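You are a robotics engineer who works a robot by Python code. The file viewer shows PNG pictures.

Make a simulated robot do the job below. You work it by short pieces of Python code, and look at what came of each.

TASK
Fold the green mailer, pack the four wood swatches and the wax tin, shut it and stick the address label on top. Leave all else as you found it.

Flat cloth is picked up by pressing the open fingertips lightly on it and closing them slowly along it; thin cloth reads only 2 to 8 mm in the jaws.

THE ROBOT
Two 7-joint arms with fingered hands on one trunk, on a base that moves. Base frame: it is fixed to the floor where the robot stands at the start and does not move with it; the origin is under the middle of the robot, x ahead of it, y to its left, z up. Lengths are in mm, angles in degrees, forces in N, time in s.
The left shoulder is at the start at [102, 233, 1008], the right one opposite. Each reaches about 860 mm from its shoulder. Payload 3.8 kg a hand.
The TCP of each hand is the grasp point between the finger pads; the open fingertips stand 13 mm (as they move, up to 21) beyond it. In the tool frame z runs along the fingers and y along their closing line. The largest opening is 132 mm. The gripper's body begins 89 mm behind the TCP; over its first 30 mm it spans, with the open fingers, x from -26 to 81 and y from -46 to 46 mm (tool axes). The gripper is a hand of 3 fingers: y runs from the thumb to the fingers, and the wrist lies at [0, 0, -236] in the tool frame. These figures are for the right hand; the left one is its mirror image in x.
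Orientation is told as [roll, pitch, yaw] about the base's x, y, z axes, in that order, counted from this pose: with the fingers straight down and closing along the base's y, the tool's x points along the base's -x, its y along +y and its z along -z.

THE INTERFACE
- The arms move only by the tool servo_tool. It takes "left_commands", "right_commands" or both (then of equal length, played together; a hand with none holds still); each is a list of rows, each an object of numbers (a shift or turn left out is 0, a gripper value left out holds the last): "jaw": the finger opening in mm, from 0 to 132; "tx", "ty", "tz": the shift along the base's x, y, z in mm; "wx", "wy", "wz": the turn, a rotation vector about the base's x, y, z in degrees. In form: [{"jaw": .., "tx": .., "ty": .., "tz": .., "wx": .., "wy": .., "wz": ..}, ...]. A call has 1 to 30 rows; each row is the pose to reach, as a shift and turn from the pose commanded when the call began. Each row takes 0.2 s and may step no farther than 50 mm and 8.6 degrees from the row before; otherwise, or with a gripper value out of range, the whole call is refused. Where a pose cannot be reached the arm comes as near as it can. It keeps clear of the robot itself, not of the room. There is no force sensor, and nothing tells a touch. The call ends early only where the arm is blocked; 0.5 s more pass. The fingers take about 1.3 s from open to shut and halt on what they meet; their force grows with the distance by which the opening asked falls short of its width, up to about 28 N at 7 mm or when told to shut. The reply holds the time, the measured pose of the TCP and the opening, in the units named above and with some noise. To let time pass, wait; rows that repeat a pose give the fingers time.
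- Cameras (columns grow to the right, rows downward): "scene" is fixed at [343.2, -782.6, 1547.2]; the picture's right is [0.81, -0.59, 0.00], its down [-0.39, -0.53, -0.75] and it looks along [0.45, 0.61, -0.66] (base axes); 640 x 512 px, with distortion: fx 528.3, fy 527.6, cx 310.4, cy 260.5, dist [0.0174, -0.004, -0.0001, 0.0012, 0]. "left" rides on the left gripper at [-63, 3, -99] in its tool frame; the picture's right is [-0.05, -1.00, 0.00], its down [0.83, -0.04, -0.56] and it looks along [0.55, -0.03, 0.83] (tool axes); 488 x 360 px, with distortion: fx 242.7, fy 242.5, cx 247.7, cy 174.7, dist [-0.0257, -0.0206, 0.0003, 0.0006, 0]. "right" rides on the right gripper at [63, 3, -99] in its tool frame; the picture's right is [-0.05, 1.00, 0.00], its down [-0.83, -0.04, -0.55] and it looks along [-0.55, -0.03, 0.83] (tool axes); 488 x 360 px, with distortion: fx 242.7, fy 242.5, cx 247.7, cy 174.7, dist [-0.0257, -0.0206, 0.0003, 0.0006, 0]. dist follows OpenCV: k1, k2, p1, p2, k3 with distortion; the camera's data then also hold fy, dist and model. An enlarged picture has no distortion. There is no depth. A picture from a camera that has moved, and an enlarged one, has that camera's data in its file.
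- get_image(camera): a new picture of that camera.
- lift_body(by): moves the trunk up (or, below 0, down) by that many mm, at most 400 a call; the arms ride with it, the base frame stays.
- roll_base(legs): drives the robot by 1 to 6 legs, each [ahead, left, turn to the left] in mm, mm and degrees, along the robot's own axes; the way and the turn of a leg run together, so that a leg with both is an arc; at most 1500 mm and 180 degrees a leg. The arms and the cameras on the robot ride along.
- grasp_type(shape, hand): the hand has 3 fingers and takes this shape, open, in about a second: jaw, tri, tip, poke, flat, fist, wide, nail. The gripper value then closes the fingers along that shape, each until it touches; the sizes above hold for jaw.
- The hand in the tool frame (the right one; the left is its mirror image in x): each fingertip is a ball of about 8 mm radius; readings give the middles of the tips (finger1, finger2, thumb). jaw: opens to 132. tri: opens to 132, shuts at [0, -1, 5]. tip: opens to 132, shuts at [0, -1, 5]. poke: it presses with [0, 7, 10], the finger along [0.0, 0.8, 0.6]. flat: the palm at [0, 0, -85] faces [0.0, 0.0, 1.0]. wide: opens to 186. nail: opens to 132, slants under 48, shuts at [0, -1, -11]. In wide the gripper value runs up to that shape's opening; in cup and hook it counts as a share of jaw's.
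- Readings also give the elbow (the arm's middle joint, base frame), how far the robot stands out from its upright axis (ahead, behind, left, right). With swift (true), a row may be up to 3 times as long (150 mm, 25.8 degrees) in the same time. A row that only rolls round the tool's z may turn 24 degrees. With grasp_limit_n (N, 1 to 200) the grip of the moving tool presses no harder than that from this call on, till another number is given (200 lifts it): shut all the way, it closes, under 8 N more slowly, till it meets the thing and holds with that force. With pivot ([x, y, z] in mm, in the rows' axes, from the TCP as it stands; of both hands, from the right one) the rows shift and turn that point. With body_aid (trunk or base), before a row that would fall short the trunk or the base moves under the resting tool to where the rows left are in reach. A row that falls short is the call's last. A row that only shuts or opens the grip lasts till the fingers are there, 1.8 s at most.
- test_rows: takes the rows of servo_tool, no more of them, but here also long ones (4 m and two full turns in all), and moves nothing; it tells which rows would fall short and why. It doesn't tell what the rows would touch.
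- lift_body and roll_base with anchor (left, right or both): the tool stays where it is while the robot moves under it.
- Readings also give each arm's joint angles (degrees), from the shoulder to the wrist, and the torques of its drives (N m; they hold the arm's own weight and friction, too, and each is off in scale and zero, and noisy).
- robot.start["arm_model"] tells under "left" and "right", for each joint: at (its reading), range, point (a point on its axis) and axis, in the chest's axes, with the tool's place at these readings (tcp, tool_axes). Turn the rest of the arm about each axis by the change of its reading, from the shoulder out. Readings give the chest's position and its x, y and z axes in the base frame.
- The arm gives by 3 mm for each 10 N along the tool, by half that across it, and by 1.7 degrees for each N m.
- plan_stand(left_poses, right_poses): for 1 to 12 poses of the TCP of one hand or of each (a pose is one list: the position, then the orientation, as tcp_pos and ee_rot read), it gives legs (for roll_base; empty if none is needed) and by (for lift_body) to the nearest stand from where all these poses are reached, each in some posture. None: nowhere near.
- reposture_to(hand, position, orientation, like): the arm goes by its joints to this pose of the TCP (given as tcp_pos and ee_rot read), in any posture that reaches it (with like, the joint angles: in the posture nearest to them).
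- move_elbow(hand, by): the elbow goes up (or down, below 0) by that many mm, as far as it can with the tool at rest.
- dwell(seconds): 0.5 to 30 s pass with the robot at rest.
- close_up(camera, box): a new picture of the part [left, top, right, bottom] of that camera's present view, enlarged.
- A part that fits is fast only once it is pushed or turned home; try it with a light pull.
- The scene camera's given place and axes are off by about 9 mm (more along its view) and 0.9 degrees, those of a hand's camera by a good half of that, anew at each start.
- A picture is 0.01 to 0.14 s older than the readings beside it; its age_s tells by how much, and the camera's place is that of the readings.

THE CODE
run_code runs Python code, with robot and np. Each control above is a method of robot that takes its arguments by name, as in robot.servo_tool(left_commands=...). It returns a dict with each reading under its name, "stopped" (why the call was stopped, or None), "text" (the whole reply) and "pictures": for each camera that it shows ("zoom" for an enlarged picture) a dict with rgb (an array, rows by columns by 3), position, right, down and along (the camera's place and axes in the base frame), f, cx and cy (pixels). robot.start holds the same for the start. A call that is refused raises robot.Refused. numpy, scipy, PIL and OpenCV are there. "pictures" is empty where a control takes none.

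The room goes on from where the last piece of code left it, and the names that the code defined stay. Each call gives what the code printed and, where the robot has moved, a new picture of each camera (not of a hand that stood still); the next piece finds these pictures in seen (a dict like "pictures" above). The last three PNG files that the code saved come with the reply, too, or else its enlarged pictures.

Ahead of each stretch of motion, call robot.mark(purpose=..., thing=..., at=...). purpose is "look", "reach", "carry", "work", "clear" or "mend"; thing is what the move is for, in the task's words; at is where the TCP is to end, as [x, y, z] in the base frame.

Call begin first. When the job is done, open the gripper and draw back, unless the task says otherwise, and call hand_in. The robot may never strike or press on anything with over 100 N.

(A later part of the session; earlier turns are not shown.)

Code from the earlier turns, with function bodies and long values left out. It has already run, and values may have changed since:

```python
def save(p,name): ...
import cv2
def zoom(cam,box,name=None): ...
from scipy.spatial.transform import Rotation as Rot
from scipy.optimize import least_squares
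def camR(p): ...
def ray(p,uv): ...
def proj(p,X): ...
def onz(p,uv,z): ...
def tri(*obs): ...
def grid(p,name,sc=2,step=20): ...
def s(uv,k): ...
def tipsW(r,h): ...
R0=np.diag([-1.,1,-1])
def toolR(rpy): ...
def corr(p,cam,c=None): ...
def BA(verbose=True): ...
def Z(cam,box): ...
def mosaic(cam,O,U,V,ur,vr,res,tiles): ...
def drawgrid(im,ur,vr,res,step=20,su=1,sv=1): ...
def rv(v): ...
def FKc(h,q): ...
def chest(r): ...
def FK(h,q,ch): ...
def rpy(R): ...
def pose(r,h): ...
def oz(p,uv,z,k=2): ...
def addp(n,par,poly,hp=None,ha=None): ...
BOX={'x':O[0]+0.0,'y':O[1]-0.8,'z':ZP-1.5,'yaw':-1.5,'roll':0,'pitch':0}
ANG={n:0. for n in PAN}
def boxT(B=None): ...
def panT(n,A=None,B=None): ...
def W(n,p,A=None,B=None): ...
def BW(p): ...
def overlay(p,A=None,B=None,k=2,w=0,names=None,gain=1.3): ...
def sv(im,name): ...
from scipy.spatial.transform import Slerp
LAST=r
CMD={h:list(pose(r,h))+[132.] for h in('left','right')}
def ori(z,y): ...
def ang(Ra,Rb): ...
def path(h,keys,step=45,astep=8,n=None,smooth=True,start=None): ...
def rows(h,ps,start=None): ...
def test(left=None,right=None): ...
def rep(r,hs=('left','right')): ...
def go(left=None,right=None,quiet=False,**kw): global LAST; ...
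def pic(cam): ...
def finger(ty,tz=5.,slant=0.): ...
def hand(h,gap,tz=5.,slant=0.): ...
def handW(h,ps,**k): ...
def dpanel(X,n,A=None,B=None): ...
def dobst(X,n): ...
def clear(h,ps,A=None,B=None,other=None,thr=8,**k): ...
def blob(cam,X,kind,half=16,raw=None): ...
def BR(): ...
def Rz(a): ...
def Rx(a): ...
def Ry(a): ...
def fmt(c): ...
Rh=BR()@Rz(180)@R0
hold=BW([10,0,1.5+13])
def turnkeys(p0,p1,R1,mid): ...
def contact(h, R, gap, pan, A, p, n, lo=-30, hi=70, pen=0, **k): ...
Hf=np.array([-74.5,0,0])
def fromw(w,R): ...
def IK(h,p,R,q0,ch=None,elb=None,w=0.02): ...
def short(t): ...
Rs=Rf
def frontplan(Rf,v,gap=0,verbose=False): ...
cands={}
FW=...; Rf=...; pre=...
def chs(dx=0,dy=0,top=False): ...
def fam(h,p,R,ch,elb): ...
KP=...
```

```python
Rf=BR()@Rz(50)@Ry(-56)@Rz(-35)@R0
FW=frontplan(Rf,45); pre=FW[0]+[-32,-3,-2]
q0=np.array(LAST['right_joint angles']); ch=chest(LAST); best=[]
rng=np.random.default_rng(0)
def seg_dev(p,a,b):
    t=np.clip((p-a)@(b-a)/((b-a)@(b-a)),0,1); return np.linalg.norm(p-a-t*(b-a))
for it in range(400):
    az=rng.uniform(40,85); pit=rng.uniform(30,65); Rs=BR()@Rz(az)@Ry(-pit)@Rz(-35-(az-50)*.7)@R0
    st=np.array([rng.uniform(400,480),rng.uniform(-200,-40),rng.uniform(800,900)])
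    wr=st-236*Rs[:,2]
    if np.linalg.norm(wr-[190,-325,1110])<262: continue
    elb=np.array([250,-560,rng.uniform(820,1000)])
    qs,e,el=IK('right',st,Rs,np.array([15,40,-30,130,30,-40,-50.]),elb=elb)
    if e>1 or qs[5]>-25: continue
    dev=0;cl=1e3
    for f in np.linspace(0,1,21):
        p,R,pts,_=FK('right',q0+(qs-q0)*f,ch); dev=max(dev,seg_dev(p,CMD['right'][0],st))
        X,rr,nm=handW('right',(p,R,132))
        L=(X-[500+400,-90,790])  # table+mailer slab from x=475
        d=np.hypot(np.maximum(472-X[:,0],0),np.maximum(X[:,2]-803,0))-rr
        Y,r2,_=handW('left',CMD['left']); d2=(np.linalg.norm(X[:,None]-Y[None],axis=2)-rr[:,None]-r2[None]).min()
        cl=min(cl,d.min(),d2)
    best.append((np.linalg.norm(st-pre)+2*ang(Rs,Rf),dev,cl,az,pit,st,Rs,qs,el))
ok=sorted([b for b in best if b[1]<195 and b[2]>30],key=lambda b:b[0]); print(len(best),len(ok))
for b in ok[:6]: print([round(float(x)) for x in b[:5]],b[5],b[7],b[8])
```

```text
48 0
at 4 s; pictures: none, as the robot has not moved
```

```python
for b in sorted(best,key=lambda b:-b[2])[:6]: print([round(float(x)) for x in b[:5]],b[5],b[7],b[8])
best=[]
for it in range(500):
    az=rng.uniform(30,100); pit=rng.uniform(0,60); Rs=BR()@Rz(az)@Ry(-pit)@Rz(-35-(az-50)*.9)@R0
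    st=np.array([rng.uniform(400,560),rng.uniform(-420,-100),rng.uniform(820,950)])
    wr=st-236*Rs[:,2]
    if np.linalg.norm(wr-[190,-325,1110])<262: continue
    elb=np.array([250,-600,rng.uniform(820,1100)])
    qs,e,el=IK('right',st,Rs,np.array([15,40,-30,130,30,-60,-50.]),elb=elb)
    if e>1 or qs[5]>-25: continue
    dev=0;cl=1e3
    for f in np.linspace(0,1,21):
        p,R,pts,_=FK('right',q0+(qs-q0)*f,ch); dev=max(dev,seg_dev(p,CMD['right'][0],st))
        X,rr,nm=handW('right',(p,R,132))
        d=np.hypot(np.maximum(472-X[:,0],0),np.maximum(X[:,2]-803,0))-rr
        Y,r2,_=handW('left',CMD['left']); d2=(np.linalg.norm(X[:,None]-Y[None],axis=2)-rr[:,None]-r2[None]).min()
        cl=min(cl,d.min(),d2)
    best.append((np.linalg.norm(st-pre)+2*ang(Rs,Rf),dev,cl,az,pit,st,Rs,qs,el))
ok=sorted([b for b in best if b[2]>30],key=lambda b:b[1]); print(len(best),len(ok))
for b in ok[:8]: print([round(float(x)) for x in b[:5]],b[5],b[7],b[8])
```

```text
[237, 268, 25, 81, 33] [ 478.7 -184.5  874.5] [ 52.2  55.9 -20.3 138.4  79.2 -85.7 -38.5] [ 353.4 -557.3  937.4]
[206, 265, 18, 83, 31] [ 465.  -146.1  866.7] [ 62.4  56.  -34.6 139.1  75.9 -81.3 -29.6] [ 390.8 -540.7  960.8]
[175, 242, 14, 83, 55] [473.  -49.2 880.2] [ 49.   36.8 -29.5 135.5  62.4 -70.5 -38.9] [ 349.2 -476.6  857.7]
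[201, 235, 14, 82, 49] [ 473.7 -146.2  876.4] [ 44.6  58.9 -22.9 138.9  78.7 -63.1 -44.6] [ 319.6 -575.7  931.6]
[238, 260, 12, 84, 45] [ 467.  -197.7  871.8] [ 34.9  50.7  -5.2 138.2  83.7 -81.6 -53.4] [ 280.6 -561.5  887.4]
[151, 249, 4, 71, 37] [477.7 -92.6 853.1] [ 63.7  47.8 -43.1 139.4  57.4 -78.8 -20.5] [ 404.9 -503.   932.7]
290 136
[217, 189, 34, 59, 49] [ 554.7 -155.6  893.4] [ 71.8  75.2 -52.9 137.8  57.7 -45.1 -16.8] [ 372.  -592.  1054.9]
[375, 226, 32, 48, 50] [ 463.1 -397.7  877.2] [-20.4  62.3  37.3 138.9  93.9 -51.3 -84.8] [  57.1 -626.6 1000.3]
[333, 238, 56, 64, 55] [ 538.4 -306.9  914.8] [ 10.3  87.4   7.6 129.1 111.7 -37.9 -77.8] [ 208.8 -654.5 1068.4]
[212, 253, 31, 59, 29] [ 519.3 -144.3  871.2] [ 81.   62.2 -54.2 136.8  66.9 -73.6 -13. ] [ 429.2 -536.8 1039.4]
[425, 253, 45, 31, 30] [ 539.1 -393.1  872.9] [ 13.   88.2   9.8 134.7  76.7 -62.5 -51.2] [ 215.8 -654.  1074. ]
[354, 255, 40, 60, 32] [ 498.7 -330.   883.5] [ 18.6  83.4   8.1 137.   90.4 -65.1 -54. ] [ 224.8 -650.2 1047.8]
[430, 260, 41, 31, 26] [ 547.5 -390.9  867.2] [ 24.9  88.1  -0.7 132.2  77.8 -67.4 -50.5] [ 241.5 -649.4 1071.4]
[314, 260, 43, 61, 39] [ 508.4 -292.   891.3] [ 27.3  60.3   9.3 138.6  81.8 -81.6 -52.7] [ 246.3 -604.5  929.6]
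at 4 s; pictures: none, as the robot has not moved
```

```python
cands={}
for az,pit,rl,v in ((10,42,90,55),(20,45,70,55),(0,42,90,30),(0,42,130,55),(30,48,60,55),(0,45,180,55)):
    Rf=BR()@Rz(az)@Ry(-pit)@Rz(rl)@R0
    FW=frontplan(Rf,v); pre=FW[0]+[-28,0,0]
    Rm=Slerp([0,1],Rot.from_matrix([CMD['right'][1],Rz(60)@R0,]))(1).as_matrix()
    R1=path('right',[(fromw([400,-200,1220],Rm),Rm,40),(pre+[-8,-5,50],Rf,0),(pre,Rf,0)],astep=8.4)
    R2=path('right',[(FW[t],Rf,0) for t in (0,40,80,120)],start=R1[-1],n=5)
    print(az,pit,rl,len(R1),short(test(None,(R1+R2)[:30]))); cands[(az,pit,rl)]=(Rf,FW,R1,R2)
sv(np.zeros((8,8,3),np.uint8),'a.png')
```

```text
10 42 90 15 right hand would fall short: row 8, 9, 10, 11, 12, 13, 14, 15, 16, 17, 18, 19, 20 (row 8: joint 2 at its end (1 is at the shoulder); short by 37.0 mm and 8.0 degrees; another posture of the arm reaches the last pose; with body_aid the robot looks for a place f
20 45 70 15 right hand would fall short: row 8, 9, 10, 11, 12, 13, 14, 15, 16, 17, 18, 19, 20 (row 8: joint 2 at its end (1 is at the shoulder); short by 28.0 mm and 5.0 degrees; another posture of the arm reaches the last pose; with body_aid the robot looks for a place f
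0 42 90 15 right hand would fall short: row 8, 9, 10, 11, 12, 13, 14, 15, 16, 17, 18, 19, 20 (row 8: joint 2 at its end (1 is at the shoulder); short by 24.0 mm and 4.0 degrees; another posture of the arm reaches the last pose; with body_aid the robot looks for a place f
0 42 130 18 right hand would fall short: row 8, 9, 10, 11, 12, 13, 14, 15, 16, 17, 18, 19, 20, 21, 22, 23 (row 8: joint 2 at its end (1 is at the shoulder); short by 28.0 mm and 7.0 degrees; another posture of the arm reaches the last pose; with body_aid the robot looks f
30 48 60 15 right hand would fall short: row 8, 9, 10, 11, 12, 13, 14, 15, 16, 17, 18, 19, 20 (row 8: joint 2 at its end (1 is at the shoulder); short by 33.0 mm and 6.0 degrees; another posture of the arm reaches the last pose; with body_aid the robot looks for a place f
0 45 180 24 right hand would fall short: row 8, 9, 10, 11, 12, 13, 14, 15, 16, 17, 18, 19, 20, 21, 22, 23, 24, 25, 26, 27, 28, 29 (row 8: joint 2 at its end (1 is at the shoulder); short by 19.0 mm and 6.0 degrees; another posture of the arm reaches the last pose; with bo
at 4 s; pictures: scene, a.png
```

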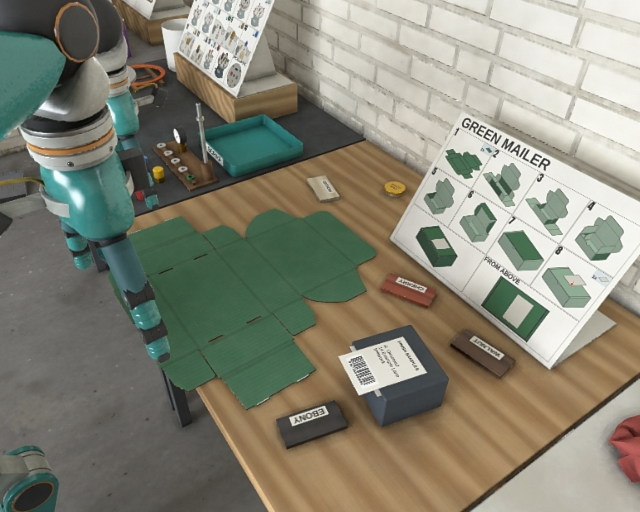

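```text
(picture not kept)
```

```python
Rf=BR()@Rz(50)@Ry(-56)@Rz(-35)@R0
FW=frontplan(Rf,45); pre=FW[0]+[-32,-3,-2]
best=[]
for it in range(700):
    az=rng.uniform(20,100); pit=rng.uniform(35,80); Rs=BR()@Rz(az)@Ry(-pit)@Rz(-35-(az-50)*.9)@R0
    st=np.array([rng.uniform(460,660),rng.uniform(-420,-150),rng.uniform(890,1000)])
    wr=st-236*Rs[:,2]
    if np.linalg.norm(wr-[190,-325,1110])<262: continue
    elb=np.array([250,-600,rng.uniform(850,1100)])
    qs,e,el=IK('right',st,Rs,np.array([15,40,-30,130,30,-60,-50.]),elb=elb)
    if e>1 or qs[5]>-25: continue
    dev=0;cl=1e3
    for f in np.linspace(0,1,21):
        p,R,pts,_=FK('right',q0+(qs-q0)*f,ch); dev=max(dev,seg_dev(p,CMD['right'][0],st))
        X,rr,nm=handW('right',(p,R,132))
        d=np.hypot(np.maximum(472-X[:,0],0),np.maximum(X[:,2]-803,0))-rr
        Y,r2,_=handW('left',CMD['left']); d2=(np.linalg.norm(X[:,None]-Y[None],axis=2)-rr[:,None]-r2[None]).min()
        cl=min(cl,d.min(),d2,(dobst(X,'label')-rr).min())
    best.append((np.linalg.norm(st-pre)+2*ang(Rs,Rf),dev,cl,az,pit,st,Rs,qs,el))
ok=sorted([b for b in best if b[2]>40 and b[1]<190],key=lambda b:b[0]); print(len(best),len(ok))
for b in ok[:8]: print([round(float(x)) for x in b[:5]],b[5],b[7],b[8])
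```

```text
481 9
[263, 174, 44, 55, 64] [ 600.6 -190.6  900. ] [ 42.7  67.7 -25.9 131.5  57.4 -36.2 -38.4] [ 304.1 -603.8  967.8]
[278, 144, 49, 45, 62] [ 575.5 -241.8  895.7] [ 32.3  79.1 -22.3 140.   39.  -33.3 -23.1] [ 261.  -636.2 1015.8]
[316, 151, 64, 52, 76] [ 588.8 -212.   940.4] [ 28.1  64.5 -12.  135.1  58.2 -27.2 -46.3] [ 249.5 -610.3  941.3]
[322, 123, 60, 24, 74] [ 624.3 -168.4  914.7] [ 52.8  53.6 -47.1 139.5  -7.2 -67.2 -12.4] [ 354.  -541.9  917.8]
[365, 178, 48, 40, 68] [ 640.3 -287.   907.2] [ 26.9  67.3  -8.9 128.3  53.3 -32.7 -49.6] [ 245.6 -618.6  955.7]
[365, 111, 44, 31, 77] [ 658.  -231.2  902.3] [ 36.   58.6 -26.8 130.8   5.3 -37.8 -20.3] [ 282.1 -582.7  914.7]
[380, 185, 59, 28, 64] [ 650.2 -204.6  986.2] [ 59.5  60.5 -26.1 137.8  33.2 -69.7 -25.2] [ 373.9 -563.1  973.4]
[395, 189, 79, 48, 79] [ 640.7 -239.1  989.6] [ 33.5  54.5  -0.8 129.3  66.1 -40.1 -58.2] [ 274.2 -578.   904. ]
at 4 s; pictures: none, as the robot has not moved
```

```python
Rf=BR()@Rz(50)@Ry(-70)@Rz(-35)@R0
FW=frontplan(Rf,55,verbose=True); pre=FW[0]+[-30,-3,-2]
best=[]
for it in range(300):
    st=np.array([rng.uniform(500,600),rng.uniform(-260,-120),rng.uniform(890,930)])
    az=rng.uniform(40,65); pit=rng.uniform(62,82); Rs=BR()@Rz(az)@Ry(-pit)@Rz(rng.uniform(-70,-20))@R0
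    wr=st-236*Rs[:,2]
    if np.linalg.norm(wr-[190,-325,1110])<255: continue
    elb=np.array([250,-600,rng.uniform(850,1000)])
    qs,e,el=IK('right',st,Rs,np.array([15,40,-30,130,30,-60,-50.]),elb=elb)
    if e>1 or qs[5]>-20: continue
    dev=0;cl=1e3
    for f in np.linspace(0,1,21):
        p,R,pts,_=FK('right',q0+(qs-q0)*f,ch); dev=max(dev,seg_dev(p,CMD['right'][0],st))
        X,rr,nm=handW('right',(p,R,132))
        d=np.hypot(np.maximum(472-X[:,0],0),np.maximum(X[:,2]-803,0))-rr
        Y,r2,_=handW('left',CMD['left']); d2=(np.linalg.norm(X[:,None]-Y[None],axis=2)-rr[:,None]-r2[None]).min()
        cl=min(cl,d.min(),d2,(dobst(X,'label')-rr).min())
    best.append((np.linalg.norm(st-pre)+2*ang(Rs,Rf),dev,cl,az,pit,st,Rs,qs,el))
ok=sorted([b for b in best if b[2]>35 and b[1]<185],key=lambda b:b[0]); print(len(best),len(ok))
for b in ok[:5]: print([round(float(x)) for x in b[:5]],b[5],b[7],b[8])
b=ok[0]; st,Rs,qs=b[5:8]
R1=path('right',[(pre+[2,-12,55],Rf,0),(pre,Rf,0)],start=(st,Rs,132),step=25)+path('right',[(FW[t],Rf,0) for t in (0,20,40,60,80,100,120)],start=(pre,Rf,0),step=25)
q=qs
for ps in R1:
    q,e,el=IK('right',ps[0],ps[1],q); print(ps[0],q,round(e,1),el,fmt(clear('right',ps,thr=15)))
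```

```text
0 [483.8 -39.6 770.7] f2.4 front/f2.4:-0
10 [483.5 -39.6 784.4] f2.3 front/f2.3:-0
20 [485.8 -39.6 797.2] f2.3 front/f2.3:-0
30 [490.8 -39.7 809.3] f2.1 front/f2.1:-0
40 [496.5 -39.9 818. ] f2.1 front/f2.1:-0
50 [503.4 -40.1 825.4] f2tip front/f2tip:-0
60 [510.5 -40.3 830.8] f2tip front/f2tip:-0
70 [519.1 -40.5 835.3] f2tip front/f2tip:-0
80 [526.9 -40.7 839.1] f2tip front/f2tip:-0
90 [535.3 -40.9 841.7] thtip front/thtip:-0
100 [541.5 -41.1 843.2] thtip front/thtip:-0
110 [548.1 -41.2 844.2] thtip front/thtip:-0
120 [555.3 -41.4 844.2] thtip front/thtip:-0
130 [562.8 -41.6 843.3] thtip front/thtip:-0
149 46
[189, 65, 40, 54, 81] [ 518.6 -129.   890.9] [ 39.2  66.  -49.2 141.7 -19.3 -25.5  11.9] [ 286.5 -599.4  944. ]
[210, 68, 43, 48, 80] [ 541.2 -144.4  893.1] [ 30.9  57.7 -36.6 141.9  -2.  -31.3 -15.5] [ 256.5 -582.1  901. ]
[217, 62, 41, 55, 81] [ 528.6 -147.9  909.1] [ 31.8  65.1 -34.5 141.8   7.4 -21.2  -0.8] [ 260.6 -604.8  937.2]
[228, 167, 39, 62, 67] [ 560.8 -145.6  909.9] [ 42.3  62.5 -26.6 135.3  58.7 -36.7 -43.3] [ 306.8 -589.2  942.3]
[230, 152, 38, 64, 67] [ 523.9 -167.9  896.7] [ 34.9  70.9 -26.2 140.   59.6 -28.9 -57.6] [ 273.  -618.5  973.2]
[ 501.  -110.9  884.7] [ 31.7  55.5 -42.6 144.   -2.4 -31.4 -12.3] 0.2 [ 257.9 -572.8  890. ] 
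[485.7 -94.7 875.3] [  8.2  11.1 -18.  144.   36.5 -53.8 -82.6] 0.8 [ 107.2 -385.2  777.6] 
[473.  -80.6 863.2] [  -0.1   -8.4  -16.2  144.    35.3  -64.9 -100.2] 0.2 [  60.1 -279.4  791. ] 
[463.4 -68.8 849.1] [  -3.4   -9.8  -20.4  143.3   30.6  -63.4 -100.6] 0.0 [  43.6 -269.7  799.1] 
[457.5 -59.2 833.5] [  -5.9  -11.   -23.4  141.7   26.7  -61.7 -101. ] 0.0 [  31.9 -261.8  806.1] front/thtip:14
[455.3 -52.  816.6] [  -7.4  -11.4  -24.8  139.3   25.2  -59.3 -101.8] 0.0 [  25.1 -259.1  810. ] front/thtip:9
[454.2 -46.3 794.4] [  -8.2  -10.1  -25.1  135.5   27.   -54.5 -103.9] 0.0 [  20.  -266.   810.7] front/f2tip:10
[453.8 -42.6 768.7] [  -8.4   -8.4  -24.9  131.    29.8  -49.4 -106.2] 0.0 [  17.8 -275.5  809.7] 
[481.8 -39.7 770. ] [  -2.8  -10.2  -21.9  128.3   29.4  -51.7 -104.7] 0.0 [  46.6 -267.1  798.6] front/f2.3:2
[485.1 -39.6 788.1] [  -1.9  -11.7  -21.9  130.8   27.1  -55.3 -102.8] 0.0 [  52.1 -258.5  798.5] front/f2.1:-10
[492.5 -39.8 812.4] [   0.5  -13.9  -21.4  133.6   24.4  -60.4 -100.3] 0.0 [  65.  -246.7  797.1] front/f1tip:-6
[509.3 -40.2 830. ] [  5.2 -15.7 -19.3 134.1  22.9 -64.8 -98.1] 0.0 [  88.9 -236.8  793.1] front/f1tip:12
[531.2 -40.8 840.7] [ 10.8 -16.7 -16.  132.6  22.7 -67.8 -96.6] 0.0 [ 117.  -230.7  789.1] 
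[555.3 -41.4 844.2] [ 16.2 -16.9 -12.5 129.6  23.4 -69.  -95.7] 0.0 [ 144.1 -228.9  786.2]
at 4 s; pictures: none, as the robot has not moved
```

```python
b=ok[1]; st,Rs,qs=b[5:8]
st=np.array([545,-110,905.]); Rs=BR()@Rz(54)@Ry(-76)@Rz(-45)@R0
qs,e,el=IK('right',st,Rs,np.array([15,40,-30,130,30,-60,-50.]),elb=np.array([250,-560,830.])); print(qs,e,el)
dev=0;cl=1e3;cl2=1e3
for f in np.linspace(0,1,41):
    p,R,pts,_=FK('right',q0+(qs-q0)*f,ch); dev=max(dev,seg_dev(p,CMD['right'][0],st))
    X,rr,nm=handW('right',(p,R,132))
    d=np.hypot(np.maximum(472-X[:,0],0),np.maximum(X[:,2]-803,0))-rr
    Y,r2,_=handW('left',CMD['left']); d2=(np.linalg.norm(X[:,None]-Y[None],axis=2)-rr[:,None]-r2[None]).min()
    cl=min(cl,d.min()); cl2=min(cl2,d2)
print(dev,cl,cl2)
if e<1 and cl>35 and cl2>35:
    robot.mark(purpose='reach',thing='green mailer front wall',at=[452,-12,769])
    r=robot.reposture_to(hand='right',position=st.tolist(),orientation=rpy(Rs).tolist(),like=qs.tolist()); LAST=r
    CMD['right']=[st,Rs,132.]; rep(r); print(r['text'][-300:])
```

```text
[ 32.1  43.7 -26.5 140.1  30.5 -41.6 -30.2] 0.014947189887859903 [ 262.7 -529.2  849. ]
127.03377729827336 41.514859228157206 17.419362238600392
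at 4 s; pictures: none, as the robot has not moved
```

```python
st,Rs,qs=ok[1][5:8]
robot.mark(purpose='reach',thing='green mailer front wall',at=[452,-12,769])
r=robot.reposture_to(hand='right',position=st.tolist(),orientation=rpy(Rs).tolist(),like=qs.tolist()); LAST=r
CMD['right']=[st,Rs,132.]; rep(r); print(r['text'][-300:])
```

```text
left tcp [ 547.7  -44.  1072.3] err [-0.2  0.2  0.1] aerr [0. 0. 0.] gap 131.8 tips [[-12.4, 74.6, 4.9], [12.2, 73.3, 4.9], [-0.3, -75.4, 3.9]] 
    q [117.5, 44.2, -50.3, 98.5, -75.5, 114.7, -4.6] tau [15.28, 2.67, 6.38, -1.11, 0.02, -0.08, 0.03] elbow [496.7, 220.7, 1178.1]
right tcp [ 541.2 -143.7  893.9] err [-0.   0.7  0.8] aerr [ 0.1 -0.  -0.2] gap 131.9 tips [[11.5, 74.4, 4.6], [-11.7, 74.1, 5.9], [-0.7, -75.3, 3.7]] 
    q [30.3, 57.5, -36.2, 141.8, -2.0, -31.0, -15.7] tau [6.13, 6.34, 4.08, 4.67, -0.39, 0.54, 0.04] elbow [250.3, -579.7, 901.9]
t 9.1 stopped None chest [143.9, -91.5, 1101.5]
0.54, 0.04]
right_elbow: [250.3, -579.7, 901.9]
trunk travel left (down, up): [-400.0, 82.0]
robot x, y, heading: [110.4, -93.1, 0.1]
stands out: [525.0, 280.0, 378.0, 565.0]
chest position: [143.9, -91.5, 1101.5]
chest axes: [[0.9151, 0.0014, -0.4032], [-0.0015, 1.0, 0.0], [0.4032, 0.0006, 0.9151]]
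at 9 s; pictures: scene, right
```

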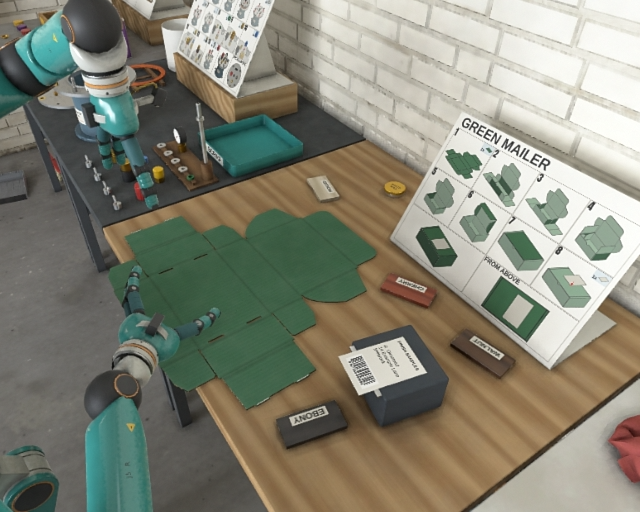

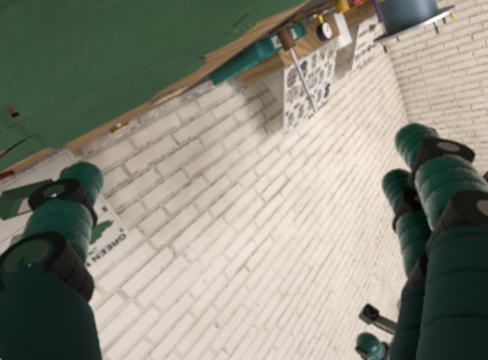

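```python
def drawhand(im,p,h,k=2,r=None,full=False):
    r=r or LAST
    T=tipsW(r,h)
    for X in T:
        d=(X-p['position'])@p['along']
        if d>10:
            q=(proj(p,X)[0]+.5)*k-.5
            if abs(q).max()<5000: cv2.circle(im,(int(q[0]*8),int(q[1]*8)),int(8*8*k*p['f']/d),(255,255,0),1,cv2.LINE_AA,3)
    return im
zc1=zoom('scene',[110,255,235,355]); zc2=zoom('scene',[70,130,195,230])
sv(drawhand(overlay(corr(zc1,'scene'),names=['base']),corr(zc1,'scene'),'right'),'a.png'); sv(drawhand(overlay(corr(zc2,'scene'),names=['base']),corr(zc2,'scene'),'left'),'b.png')
Rf=BR()@Rz(54)@Ry(-72)@Rz(-35)@R0
FW=frontplan(Rf,82); pre=FW[0]+[-32,-3,-2]
R1=path('right',[(np.array([478,-45,872.]),Rf,20),(pre+[0,-4,48],Rf,0),(pre,Rf,0)],step=25)
R2=path('right',[(FW[t],Rf,0) for t in (0,20,40,60,80,100,120)],start=R1[-1],step=25)
for ps in R1: print(ps[0],ps[2],fmt(clear('right',ps,thr=20)))
print(short(test(None,R1+R2)))
L1=path('left',[((CMD['left'][0]+hold)/2+[15,0,10],Rz(90)@R0,132),(hold+[0,0,10],Rh,132)],astep=8.4)
print(len(L1),len(R1),short(test(L1)))
```

```text
[ 527.  -119.4  892.2] 110.0828241784845 
[513.6 -96.9 889.4] 88.165648356969 
[501.2 -77.  885.1] 66.24847253545349 
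[489.7 -60.1 879.5] 44.33129671393799 
[479.1 -46.3 872.8] 22.414120892422474 
[468.  -34.7 859.9] 13.71940974121632 
[457.6 -25.1 837.9] 6.661397472619326 
[453.3 -19.5 814.6] 0.0 front/thtip:11
[453.3 -16.8 792. ] 0.0 front/f2tip:12
[453.3 -15.7 767.8] 0.0 
every row is in reach
22 10 every row is in reach
at 9 s; pictures: scene, a.png, b.png
```

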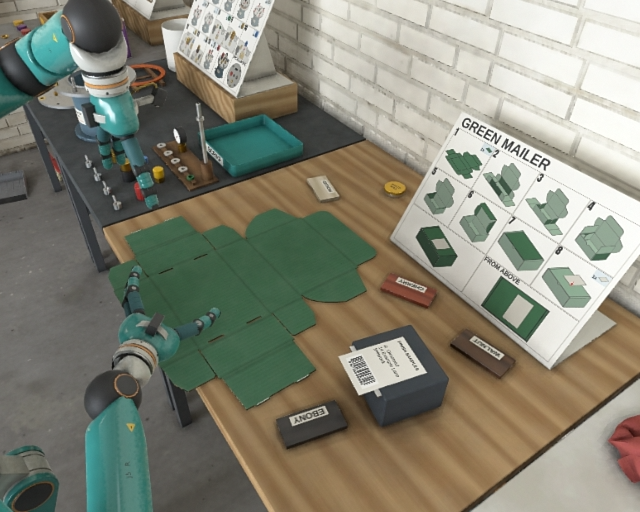

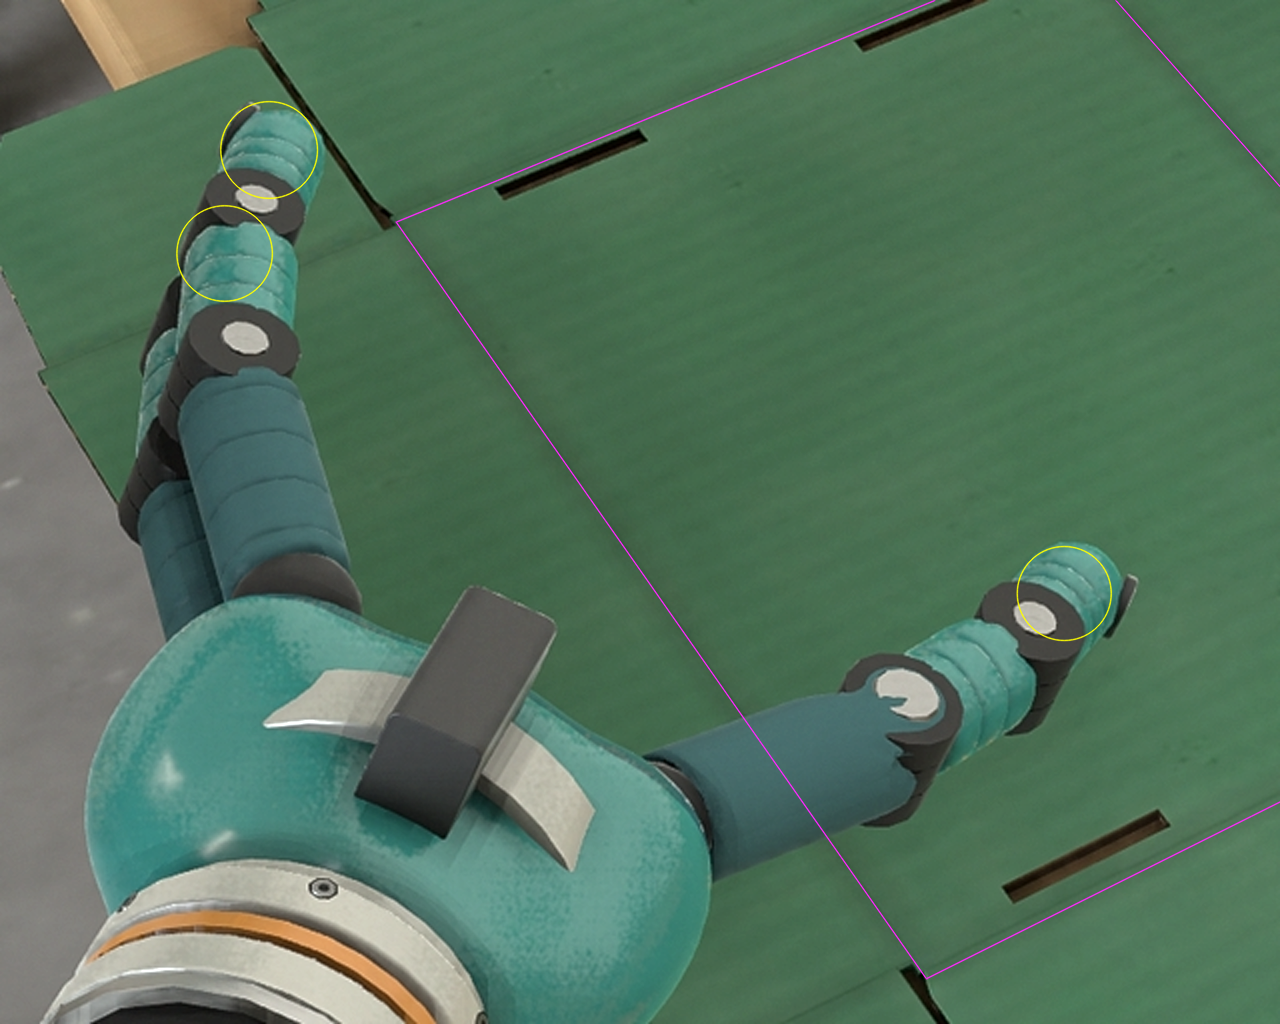

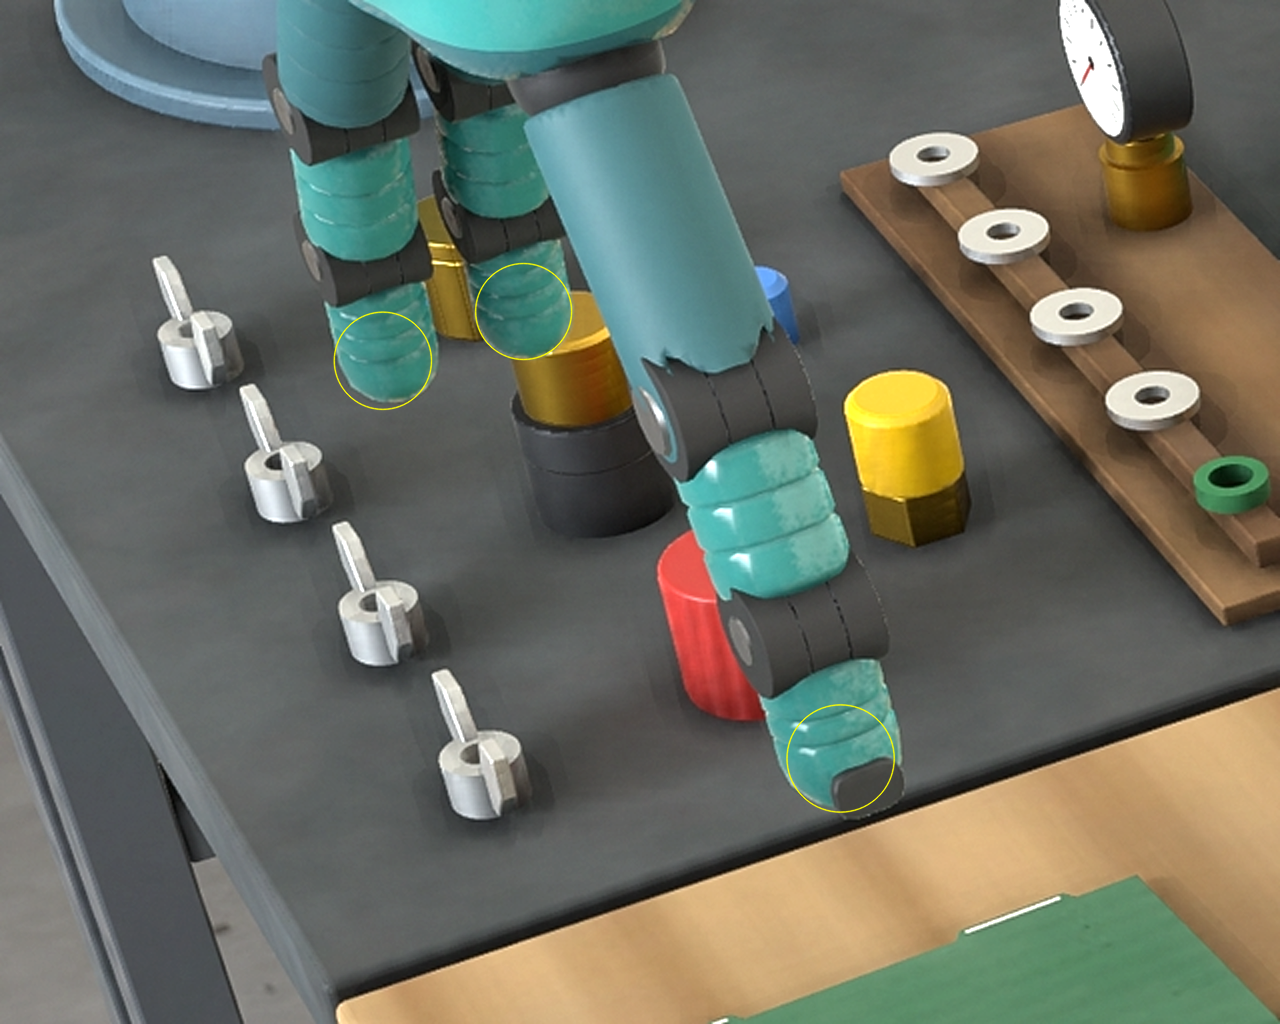

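```python
L1=path('left',[((CMD['left'][0]+hold)/2+[15,0,10],Rz(90)@R0,132),(hold+[0,0,4],Rh,132)],astep=8.4)
R1=path('right',[(np.array([478,-45,872.]),Rf,20),(pre+[0,-4,48],Rf,0),(pre,Rf,0)],n=14)
R1p=R1+[R1[-1]]*(len(L1)-len(R1))
print([fmt(clear('left',a,other=b)) for a,b in zip(L1,R1p)])
robot.mark(purpose='reach',thing='green mailer',at=hold.tolist())
r=go(L1,R1); tau0=np.array(r['left_joint torques'])
r=go([(hold+[0,0,-2.5],Rh,132)])
```

```text
['', '', '', '', '', '', '', '', '', '', '', '', '', '', '', '', '', '', '', '', '', 'base/f1tip:4 table/f1tip:6']
NOTE ["left joints allow a turn about the tool's z of: [330.0, -10.0]", "right joints allow a turn about the tool's z of: [50.0, -260.0]"]
left tcp [636.3 -90.8 819.9] err [ 0.8  0.6 -0.1] aerr [ 0.2  0.2 -0. ] gap 131.8 tips [[-12.4, 74.6, 4.9], [12.2, 73.3, 4.9], [-0.3, -75.4, 3.9]] 
    q [115.7, 34.8, -91.3, 81.9, -82.1, 75.0, 159.0] tau [17.33, 3.9, 6.2, -0.52, -0.11, -0.17, -0.04] elbow [510.9, 169.6, 1131.7]
right tcp [454.8 -17.1 767.4] err [ 1.5 -1.4 -0.4] aerr [-0.2 -0.2  0.2] gap 0.1 tips [[12.5, 0.6, 3.0], [-12.4, 0.0, 2.5], [0.3, -2.2, 1.4]] 
    q [7.2, 12.8, -37.0, 128.6, 17.7, -37.7, -74.2] tau [1.37, -1.14, -0.37, 6.17, 0.17, 0.95, 0.01] elbow [95.1, -385.5, 781.6]
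t 14.0 stopped None chest [144.9, -90.8, 1098.9]
NOTE ["left joints allow a turn about the tool's z of: [330.0, -10.0]"]
left tcp [635.9 -90.4 815.3] err [0.4 1.  1.8] aerr [-0.1  0.1 -0.2] gap 131.8 tips [[-12.4, 74.6, 4.9], [12.2, 73.3, 4.9], [-0.3, -75.4, 3.9]] 
    q [115.3, 34.7, -91.5, 82.1, -82.6, 74.5, 158.9] tau [15.96, 3.52, 5.28, -0.05, 0.04, 0.11, 0.08] elbow [512.8, 172.0, 1127.2]
t 14.5 stopped None chest [144.9, -90.7, 1098.9]
at 14 s; pictures: scene, right, left
```

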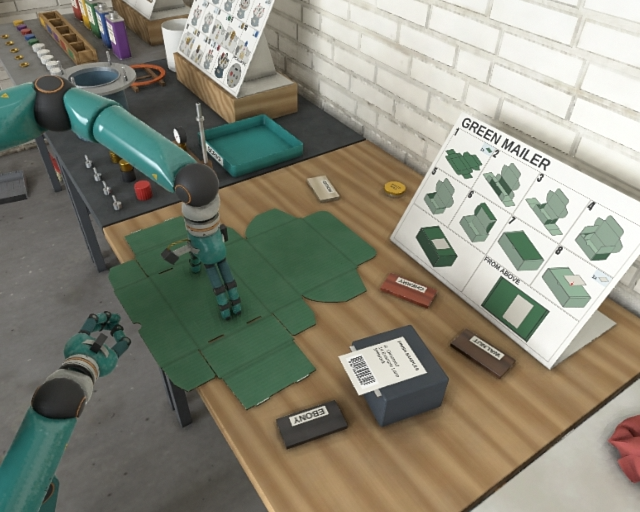

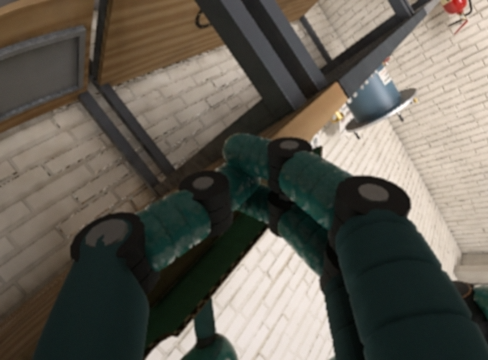

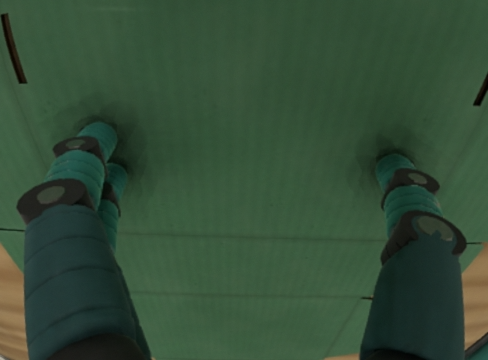

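```python
ZP=802.4; ZT=799.4; BOX['z']=800.9
_hand=hand
def hand(h,gap,tz=5.,slant=0.):
    if gap<1 and tz==5.: return _hand(h,-15,2.5,slant)
    return _hand(h,gap,tz,slant)
FW=frontplan(Rf,82,verbose=True)
def fw(t): 
    ks=sorted(FW); return np.array([np.interp(t,ks,[FW[k][i] for k in ks]) for i in range(3)])
hold=np.array([635.5,-91.4,811.3])
robot.mark(purpose='work',thing='green mailer front wall',at=fw(96).tolist())
R2=path('right',[(fw(0)+[0,0,-3],Rf,0)]+[(fw(t),Rf,0) for t in (10,20,30,40,50,60,70,80,90,96)],step=14)
r=go([(hold,Rh,132)],R2)
sv(overlay(Z('scene',[100,210,300,370]),dict(ANG,front=96)),'a.png')
```

```text
0 [485.3 -12.7 769.7] f2.4 front/f2.4:-0
10 [484.9 -12.7 783.5] f2.4 front/f2.4:-0
20 [487.4 -12.7 796.7] f2.4 front/f2.4:-0
30 [492.2 -12.9 808.4] f2.4 front/f2.4:-0
40 [498.6 -13.  817.8] f2.1 front/f2.1:-0
50 [504.5 -13.2 824.2] f2tip front/f2tip:-0
60 [511.5 -13.4 829.7] f2tip front/f2tip:-0
70 [519.2 -13.6 833.8] f2tip front/f2tip:-0
80 [526.4 -13.8 837.9] f2tip front/f2tip:-0
90 [534.8 -14.  840.7] f2tip front/f2tip:-0
100 [543.5 -14.2 842.2] f2tip front/f2tip:-0
110 [552.4 -14.4 842.2] f2tip front/f2tip:-0
120 [561.1 -14.7 840.8] f2tip front/f2tip:-0 other:cam/backbox:26
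130 [569.2 -14.9 838.2] thtip front/thtip:-0 other:cam/backbox:22
NOTE ["left joints allow a turn about the tool's z of: [330.0, -10.0]", "right joints allow a turn about the tool's z of: [40.0, -270.0]"]
left tcp [638.5 -92.  815.7] err [ 3.  -0.6  4.4] aerr [-0.1 -0.2 -0.3] gap 131.5 tips [[-12.4, 74.6, 4.9], [12.2, 73.3, 4.9], [0.0, -76.6, 3.4]] 
    q [114.9, 34.4, -91.5, 81.3, -82.8, 74.3, 158.3] tau [12.34, 1.89, 4.05, 0.96, 0.98, 0.04, 0.05] elbow [512.8, 170.2, 1127.6]
right tcp [537.6 -14.9 841.5] err [-2.4 -0.8 -0.1] aerr [-0.2  0.   0.6] gap 0.1 tips [[12.5, 0.6, 3.0], [-12.4, 0.0, 2.5], [0.3, -2.2, 1.4]] 
    q [24.2, 8.3, -27.6, 128.7, 23.4, -54.7, -69.3] tau [7.31, -1.85, 2.73, 6.32, -0.57, 1.79, 0.04] elbow [198.1, -352.9, 769.2]
t 16.9 stopped None chest [144.3, -89.8, 1102.2]
at 17 s; pictures: scene, right, a.png
```

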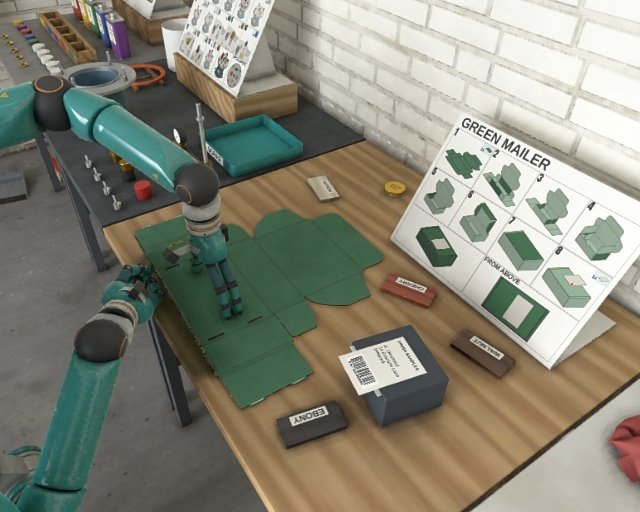

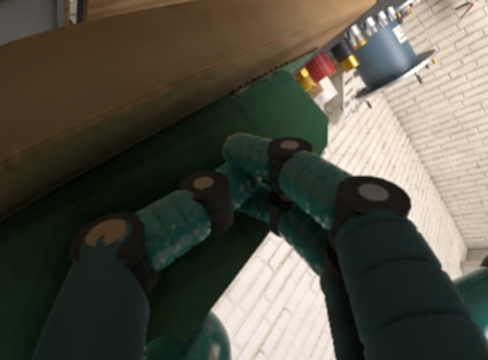

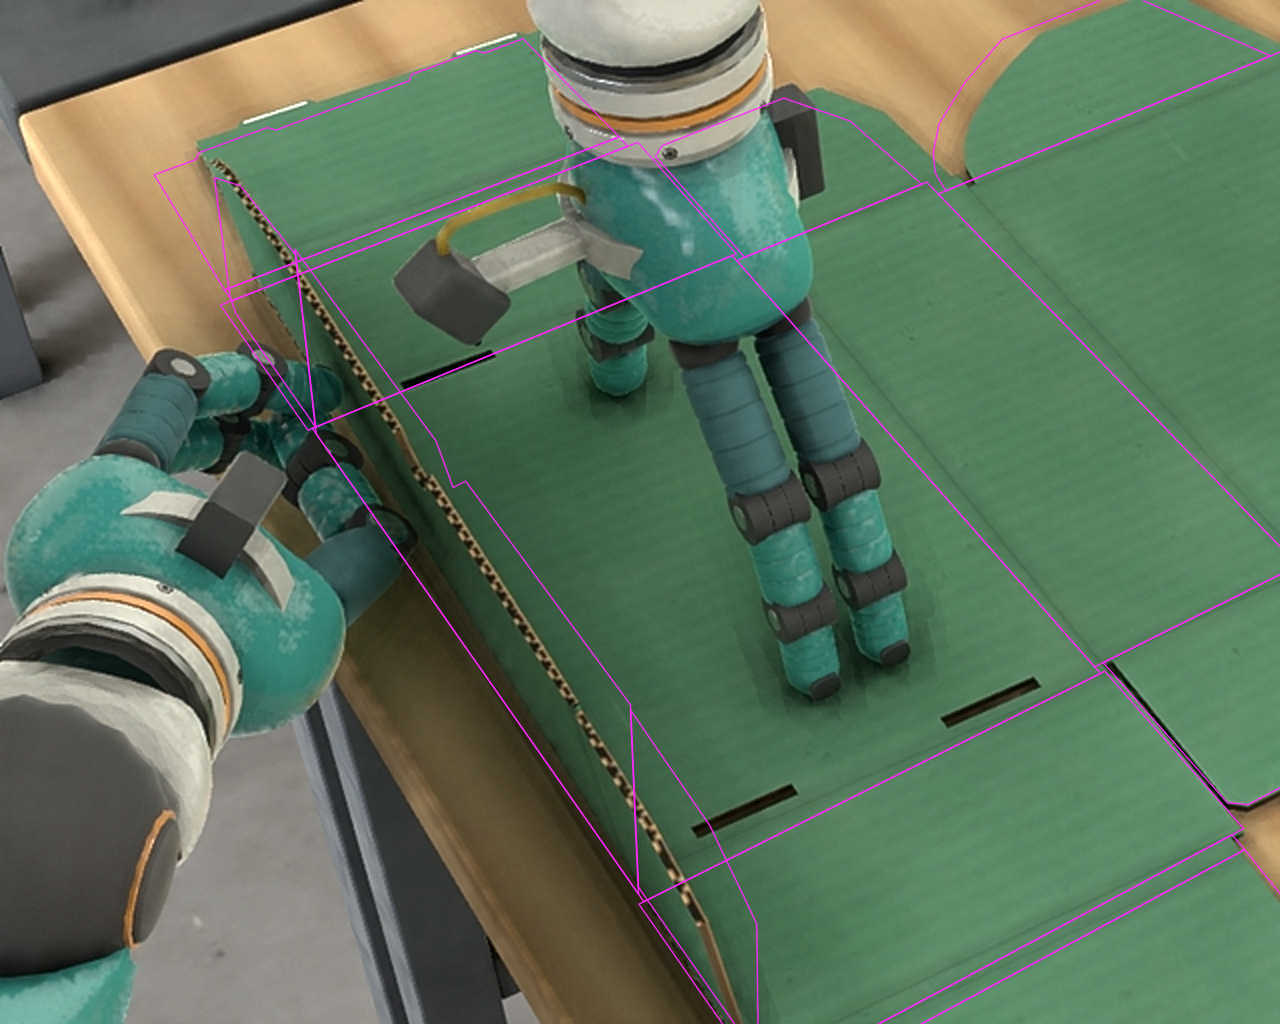

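```python
def fit(obs,free,apply=True,A=None,B=None):
    A=dict(A or ANG); B=dict(B or BOX)
    x0=[B[k] if k in B else A[k] for k in free]
    def st(x):
        a=dict(A); b=dict(B)
        for k,v in zip(free,x):
            if k in b: b[k]=v
            else: a[k]=v
        return a,b
    def f(x):
        a,b=st(x); r=[]
        for n,lp,p,uv in obs:
            lp=np.array(lp,float)
            if lp.ndim==1:
                X=W(n,lp,a,b); d=(X-p['position'])@p['along']; r.extend((proj(p,X)[0]-uv)*d/p['f'])
            else:
                X=W(n,lp,a,b); d=((X-p['position'])@p['along']).mean(); q=proj(p,X); e=(q[1]-q[0])/np.linalg.norm(q[1]-q[0]); r.extend([np.cross(e,np.array(uv)-q[0])*d/p['f'],0])
        return np.array(r)
    res=least_squares(f,x0,loss='soft_l1'); a,b=st(res.x)
    print({k:round(float(v),1) for k,v in zip(free,res.x)},'res mm',np.round(np.hypot(*res.fun.reshape(-1,2).T),1))
    if apply: ANG.update(a); BOX.update(b)
    return a,b
p=Z('scene',[100,210,300,370])
old=dict(BOX); ANG['front']=80
fit([('base',(-39.5,-108.8,1.5),p,s((746,811),2)),('base',(39.5,-108.8,1.5),p,s((991,702),2)),('base',(-39.5,108.8,1.5),p,s((448,370),2)),
     ('innerL',(-39.5,267.8,2),p,s((275,112),2)),('innerL',(39.5,267.8,2),p,s((487,45),2)),('base',(76.3,-112.5,1.5),p,s((1110,664),2)),
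     ('front',(-148,-112.3,0),p,s((578,712),2)),('front',(-148,112.3,0),p,s((297,265),2))],['x','y','yaw','front'])
print(old)
sv(overlay(Z('scene',[95,190,395,430])),'a.png')
```

```text
{'x': 632.0, 'y': -89.4, 'yaw': -3.7, 'front': 85.1} res mm [1.1 0.2 1.7 1.3 0.6 1.4 0.6 8.6]
{'x': np.float64(625.4652712606182), 'y': np.float64(-91.12612132530046), 'z': 800.9, 'yaw': -1.5, 'roll': 0, 'pitch': 0}
at 18 s; pictures: a.png
```

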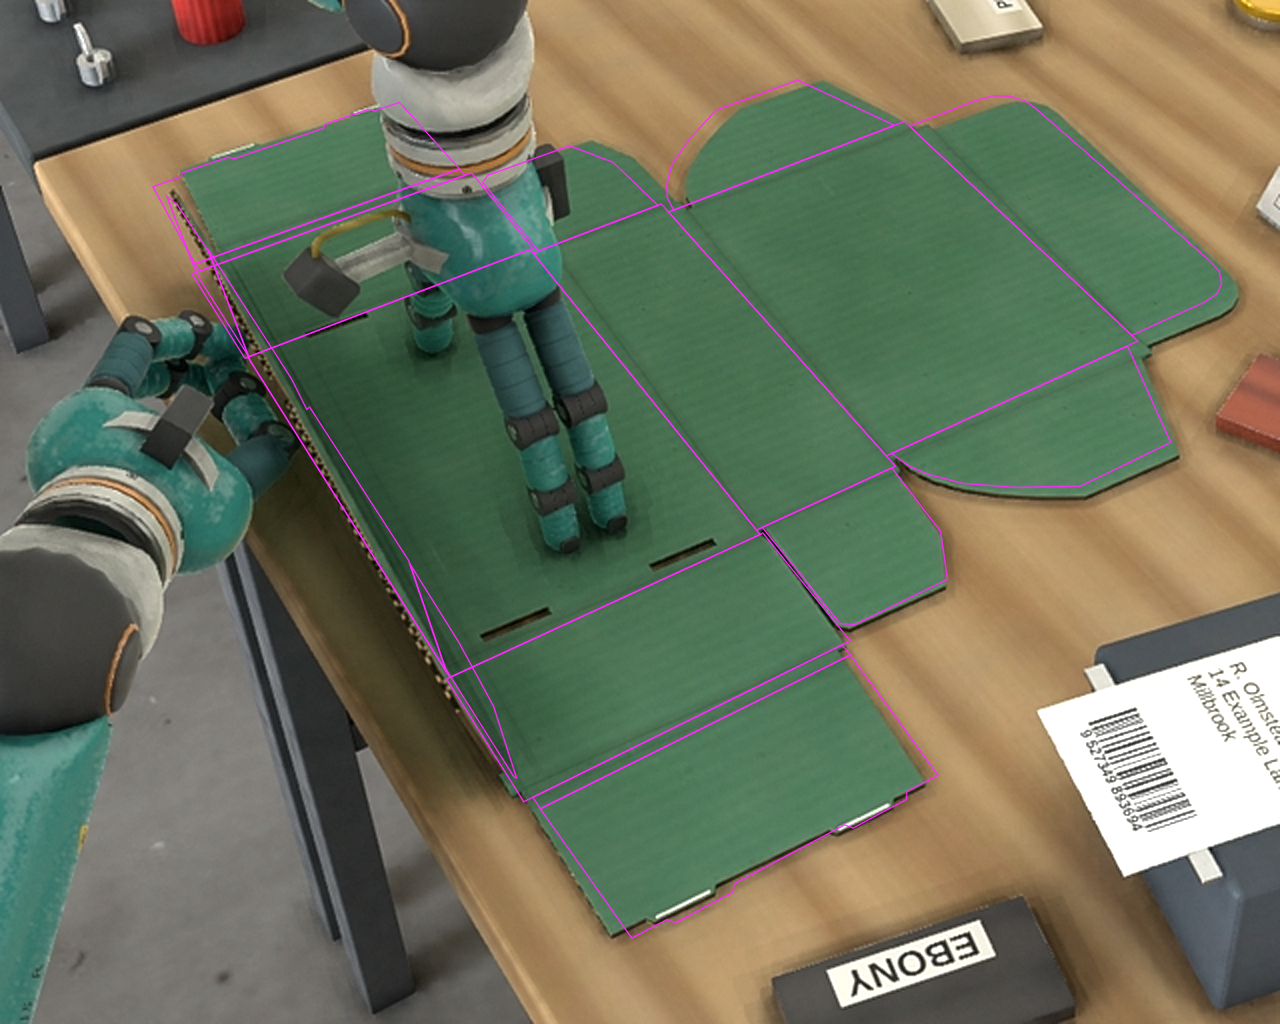

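```python
hold=np.array([635.5,-91.4,808.5])
robot.mark(purpose='work',thing='green mailer front wall',at=[500,-85,835])
R2=path('right',[(np.array([505,-20,832.]),Rf,0),(np.array([492,-85,828.]),Rf,0)],step=30)
r=go([(hold,Rh,132)],R2)
p=Z('scene',[95,190,395,430]); sv(overlay(p,names=['base']),'a.png')
```

```text
NOTE ["left joints allow a turn about the tool's z of: [330.0, -10.0]", "right joints allow a turn about the tool's z of: [70.0, -250.0]"]
left tcp [637.2 -92.6 814.2] err [ 1.7 -1.2  5.7] aerr [-0.3  0.  -0.2] gap 130.4 tips [[-11.2, 73.4, 5.7], [11.8, 73.8, 3.6], [-0.1, -75.1, 3.8]] 
    q [114.6, 34.3, -91.6, 81.2, -82.7, 74.1, 158.3] tau [12.38, 1.13, 3.96, 0.21, 0.43, -0.17, 0.11] elbow [512.4, 167.6, 1126.8]
right tcp [490.9 -84.7 828.7] err [-1.1  0.3  0.7] aerr [-0.2 -0.3  0.3] gap 0.1 tips [[12.5, 0.6, 3.0], [-12.4, 0.0, 2.5], [0.5, -0.8, 1.2]] 
    q [12.5, 21.0, -24.2, 138.5, 31.6, -48.2, -71.0] tau [2.38, 1.23, 1.34, 5.89, 0.14, 0.84, 0.05] elbow [138.0, -435.3, 786.1]
t 19.1 stopped None chest [144.2, -89.5, 1102.5]
at 19 s; pictures: scene, right, a.png
```

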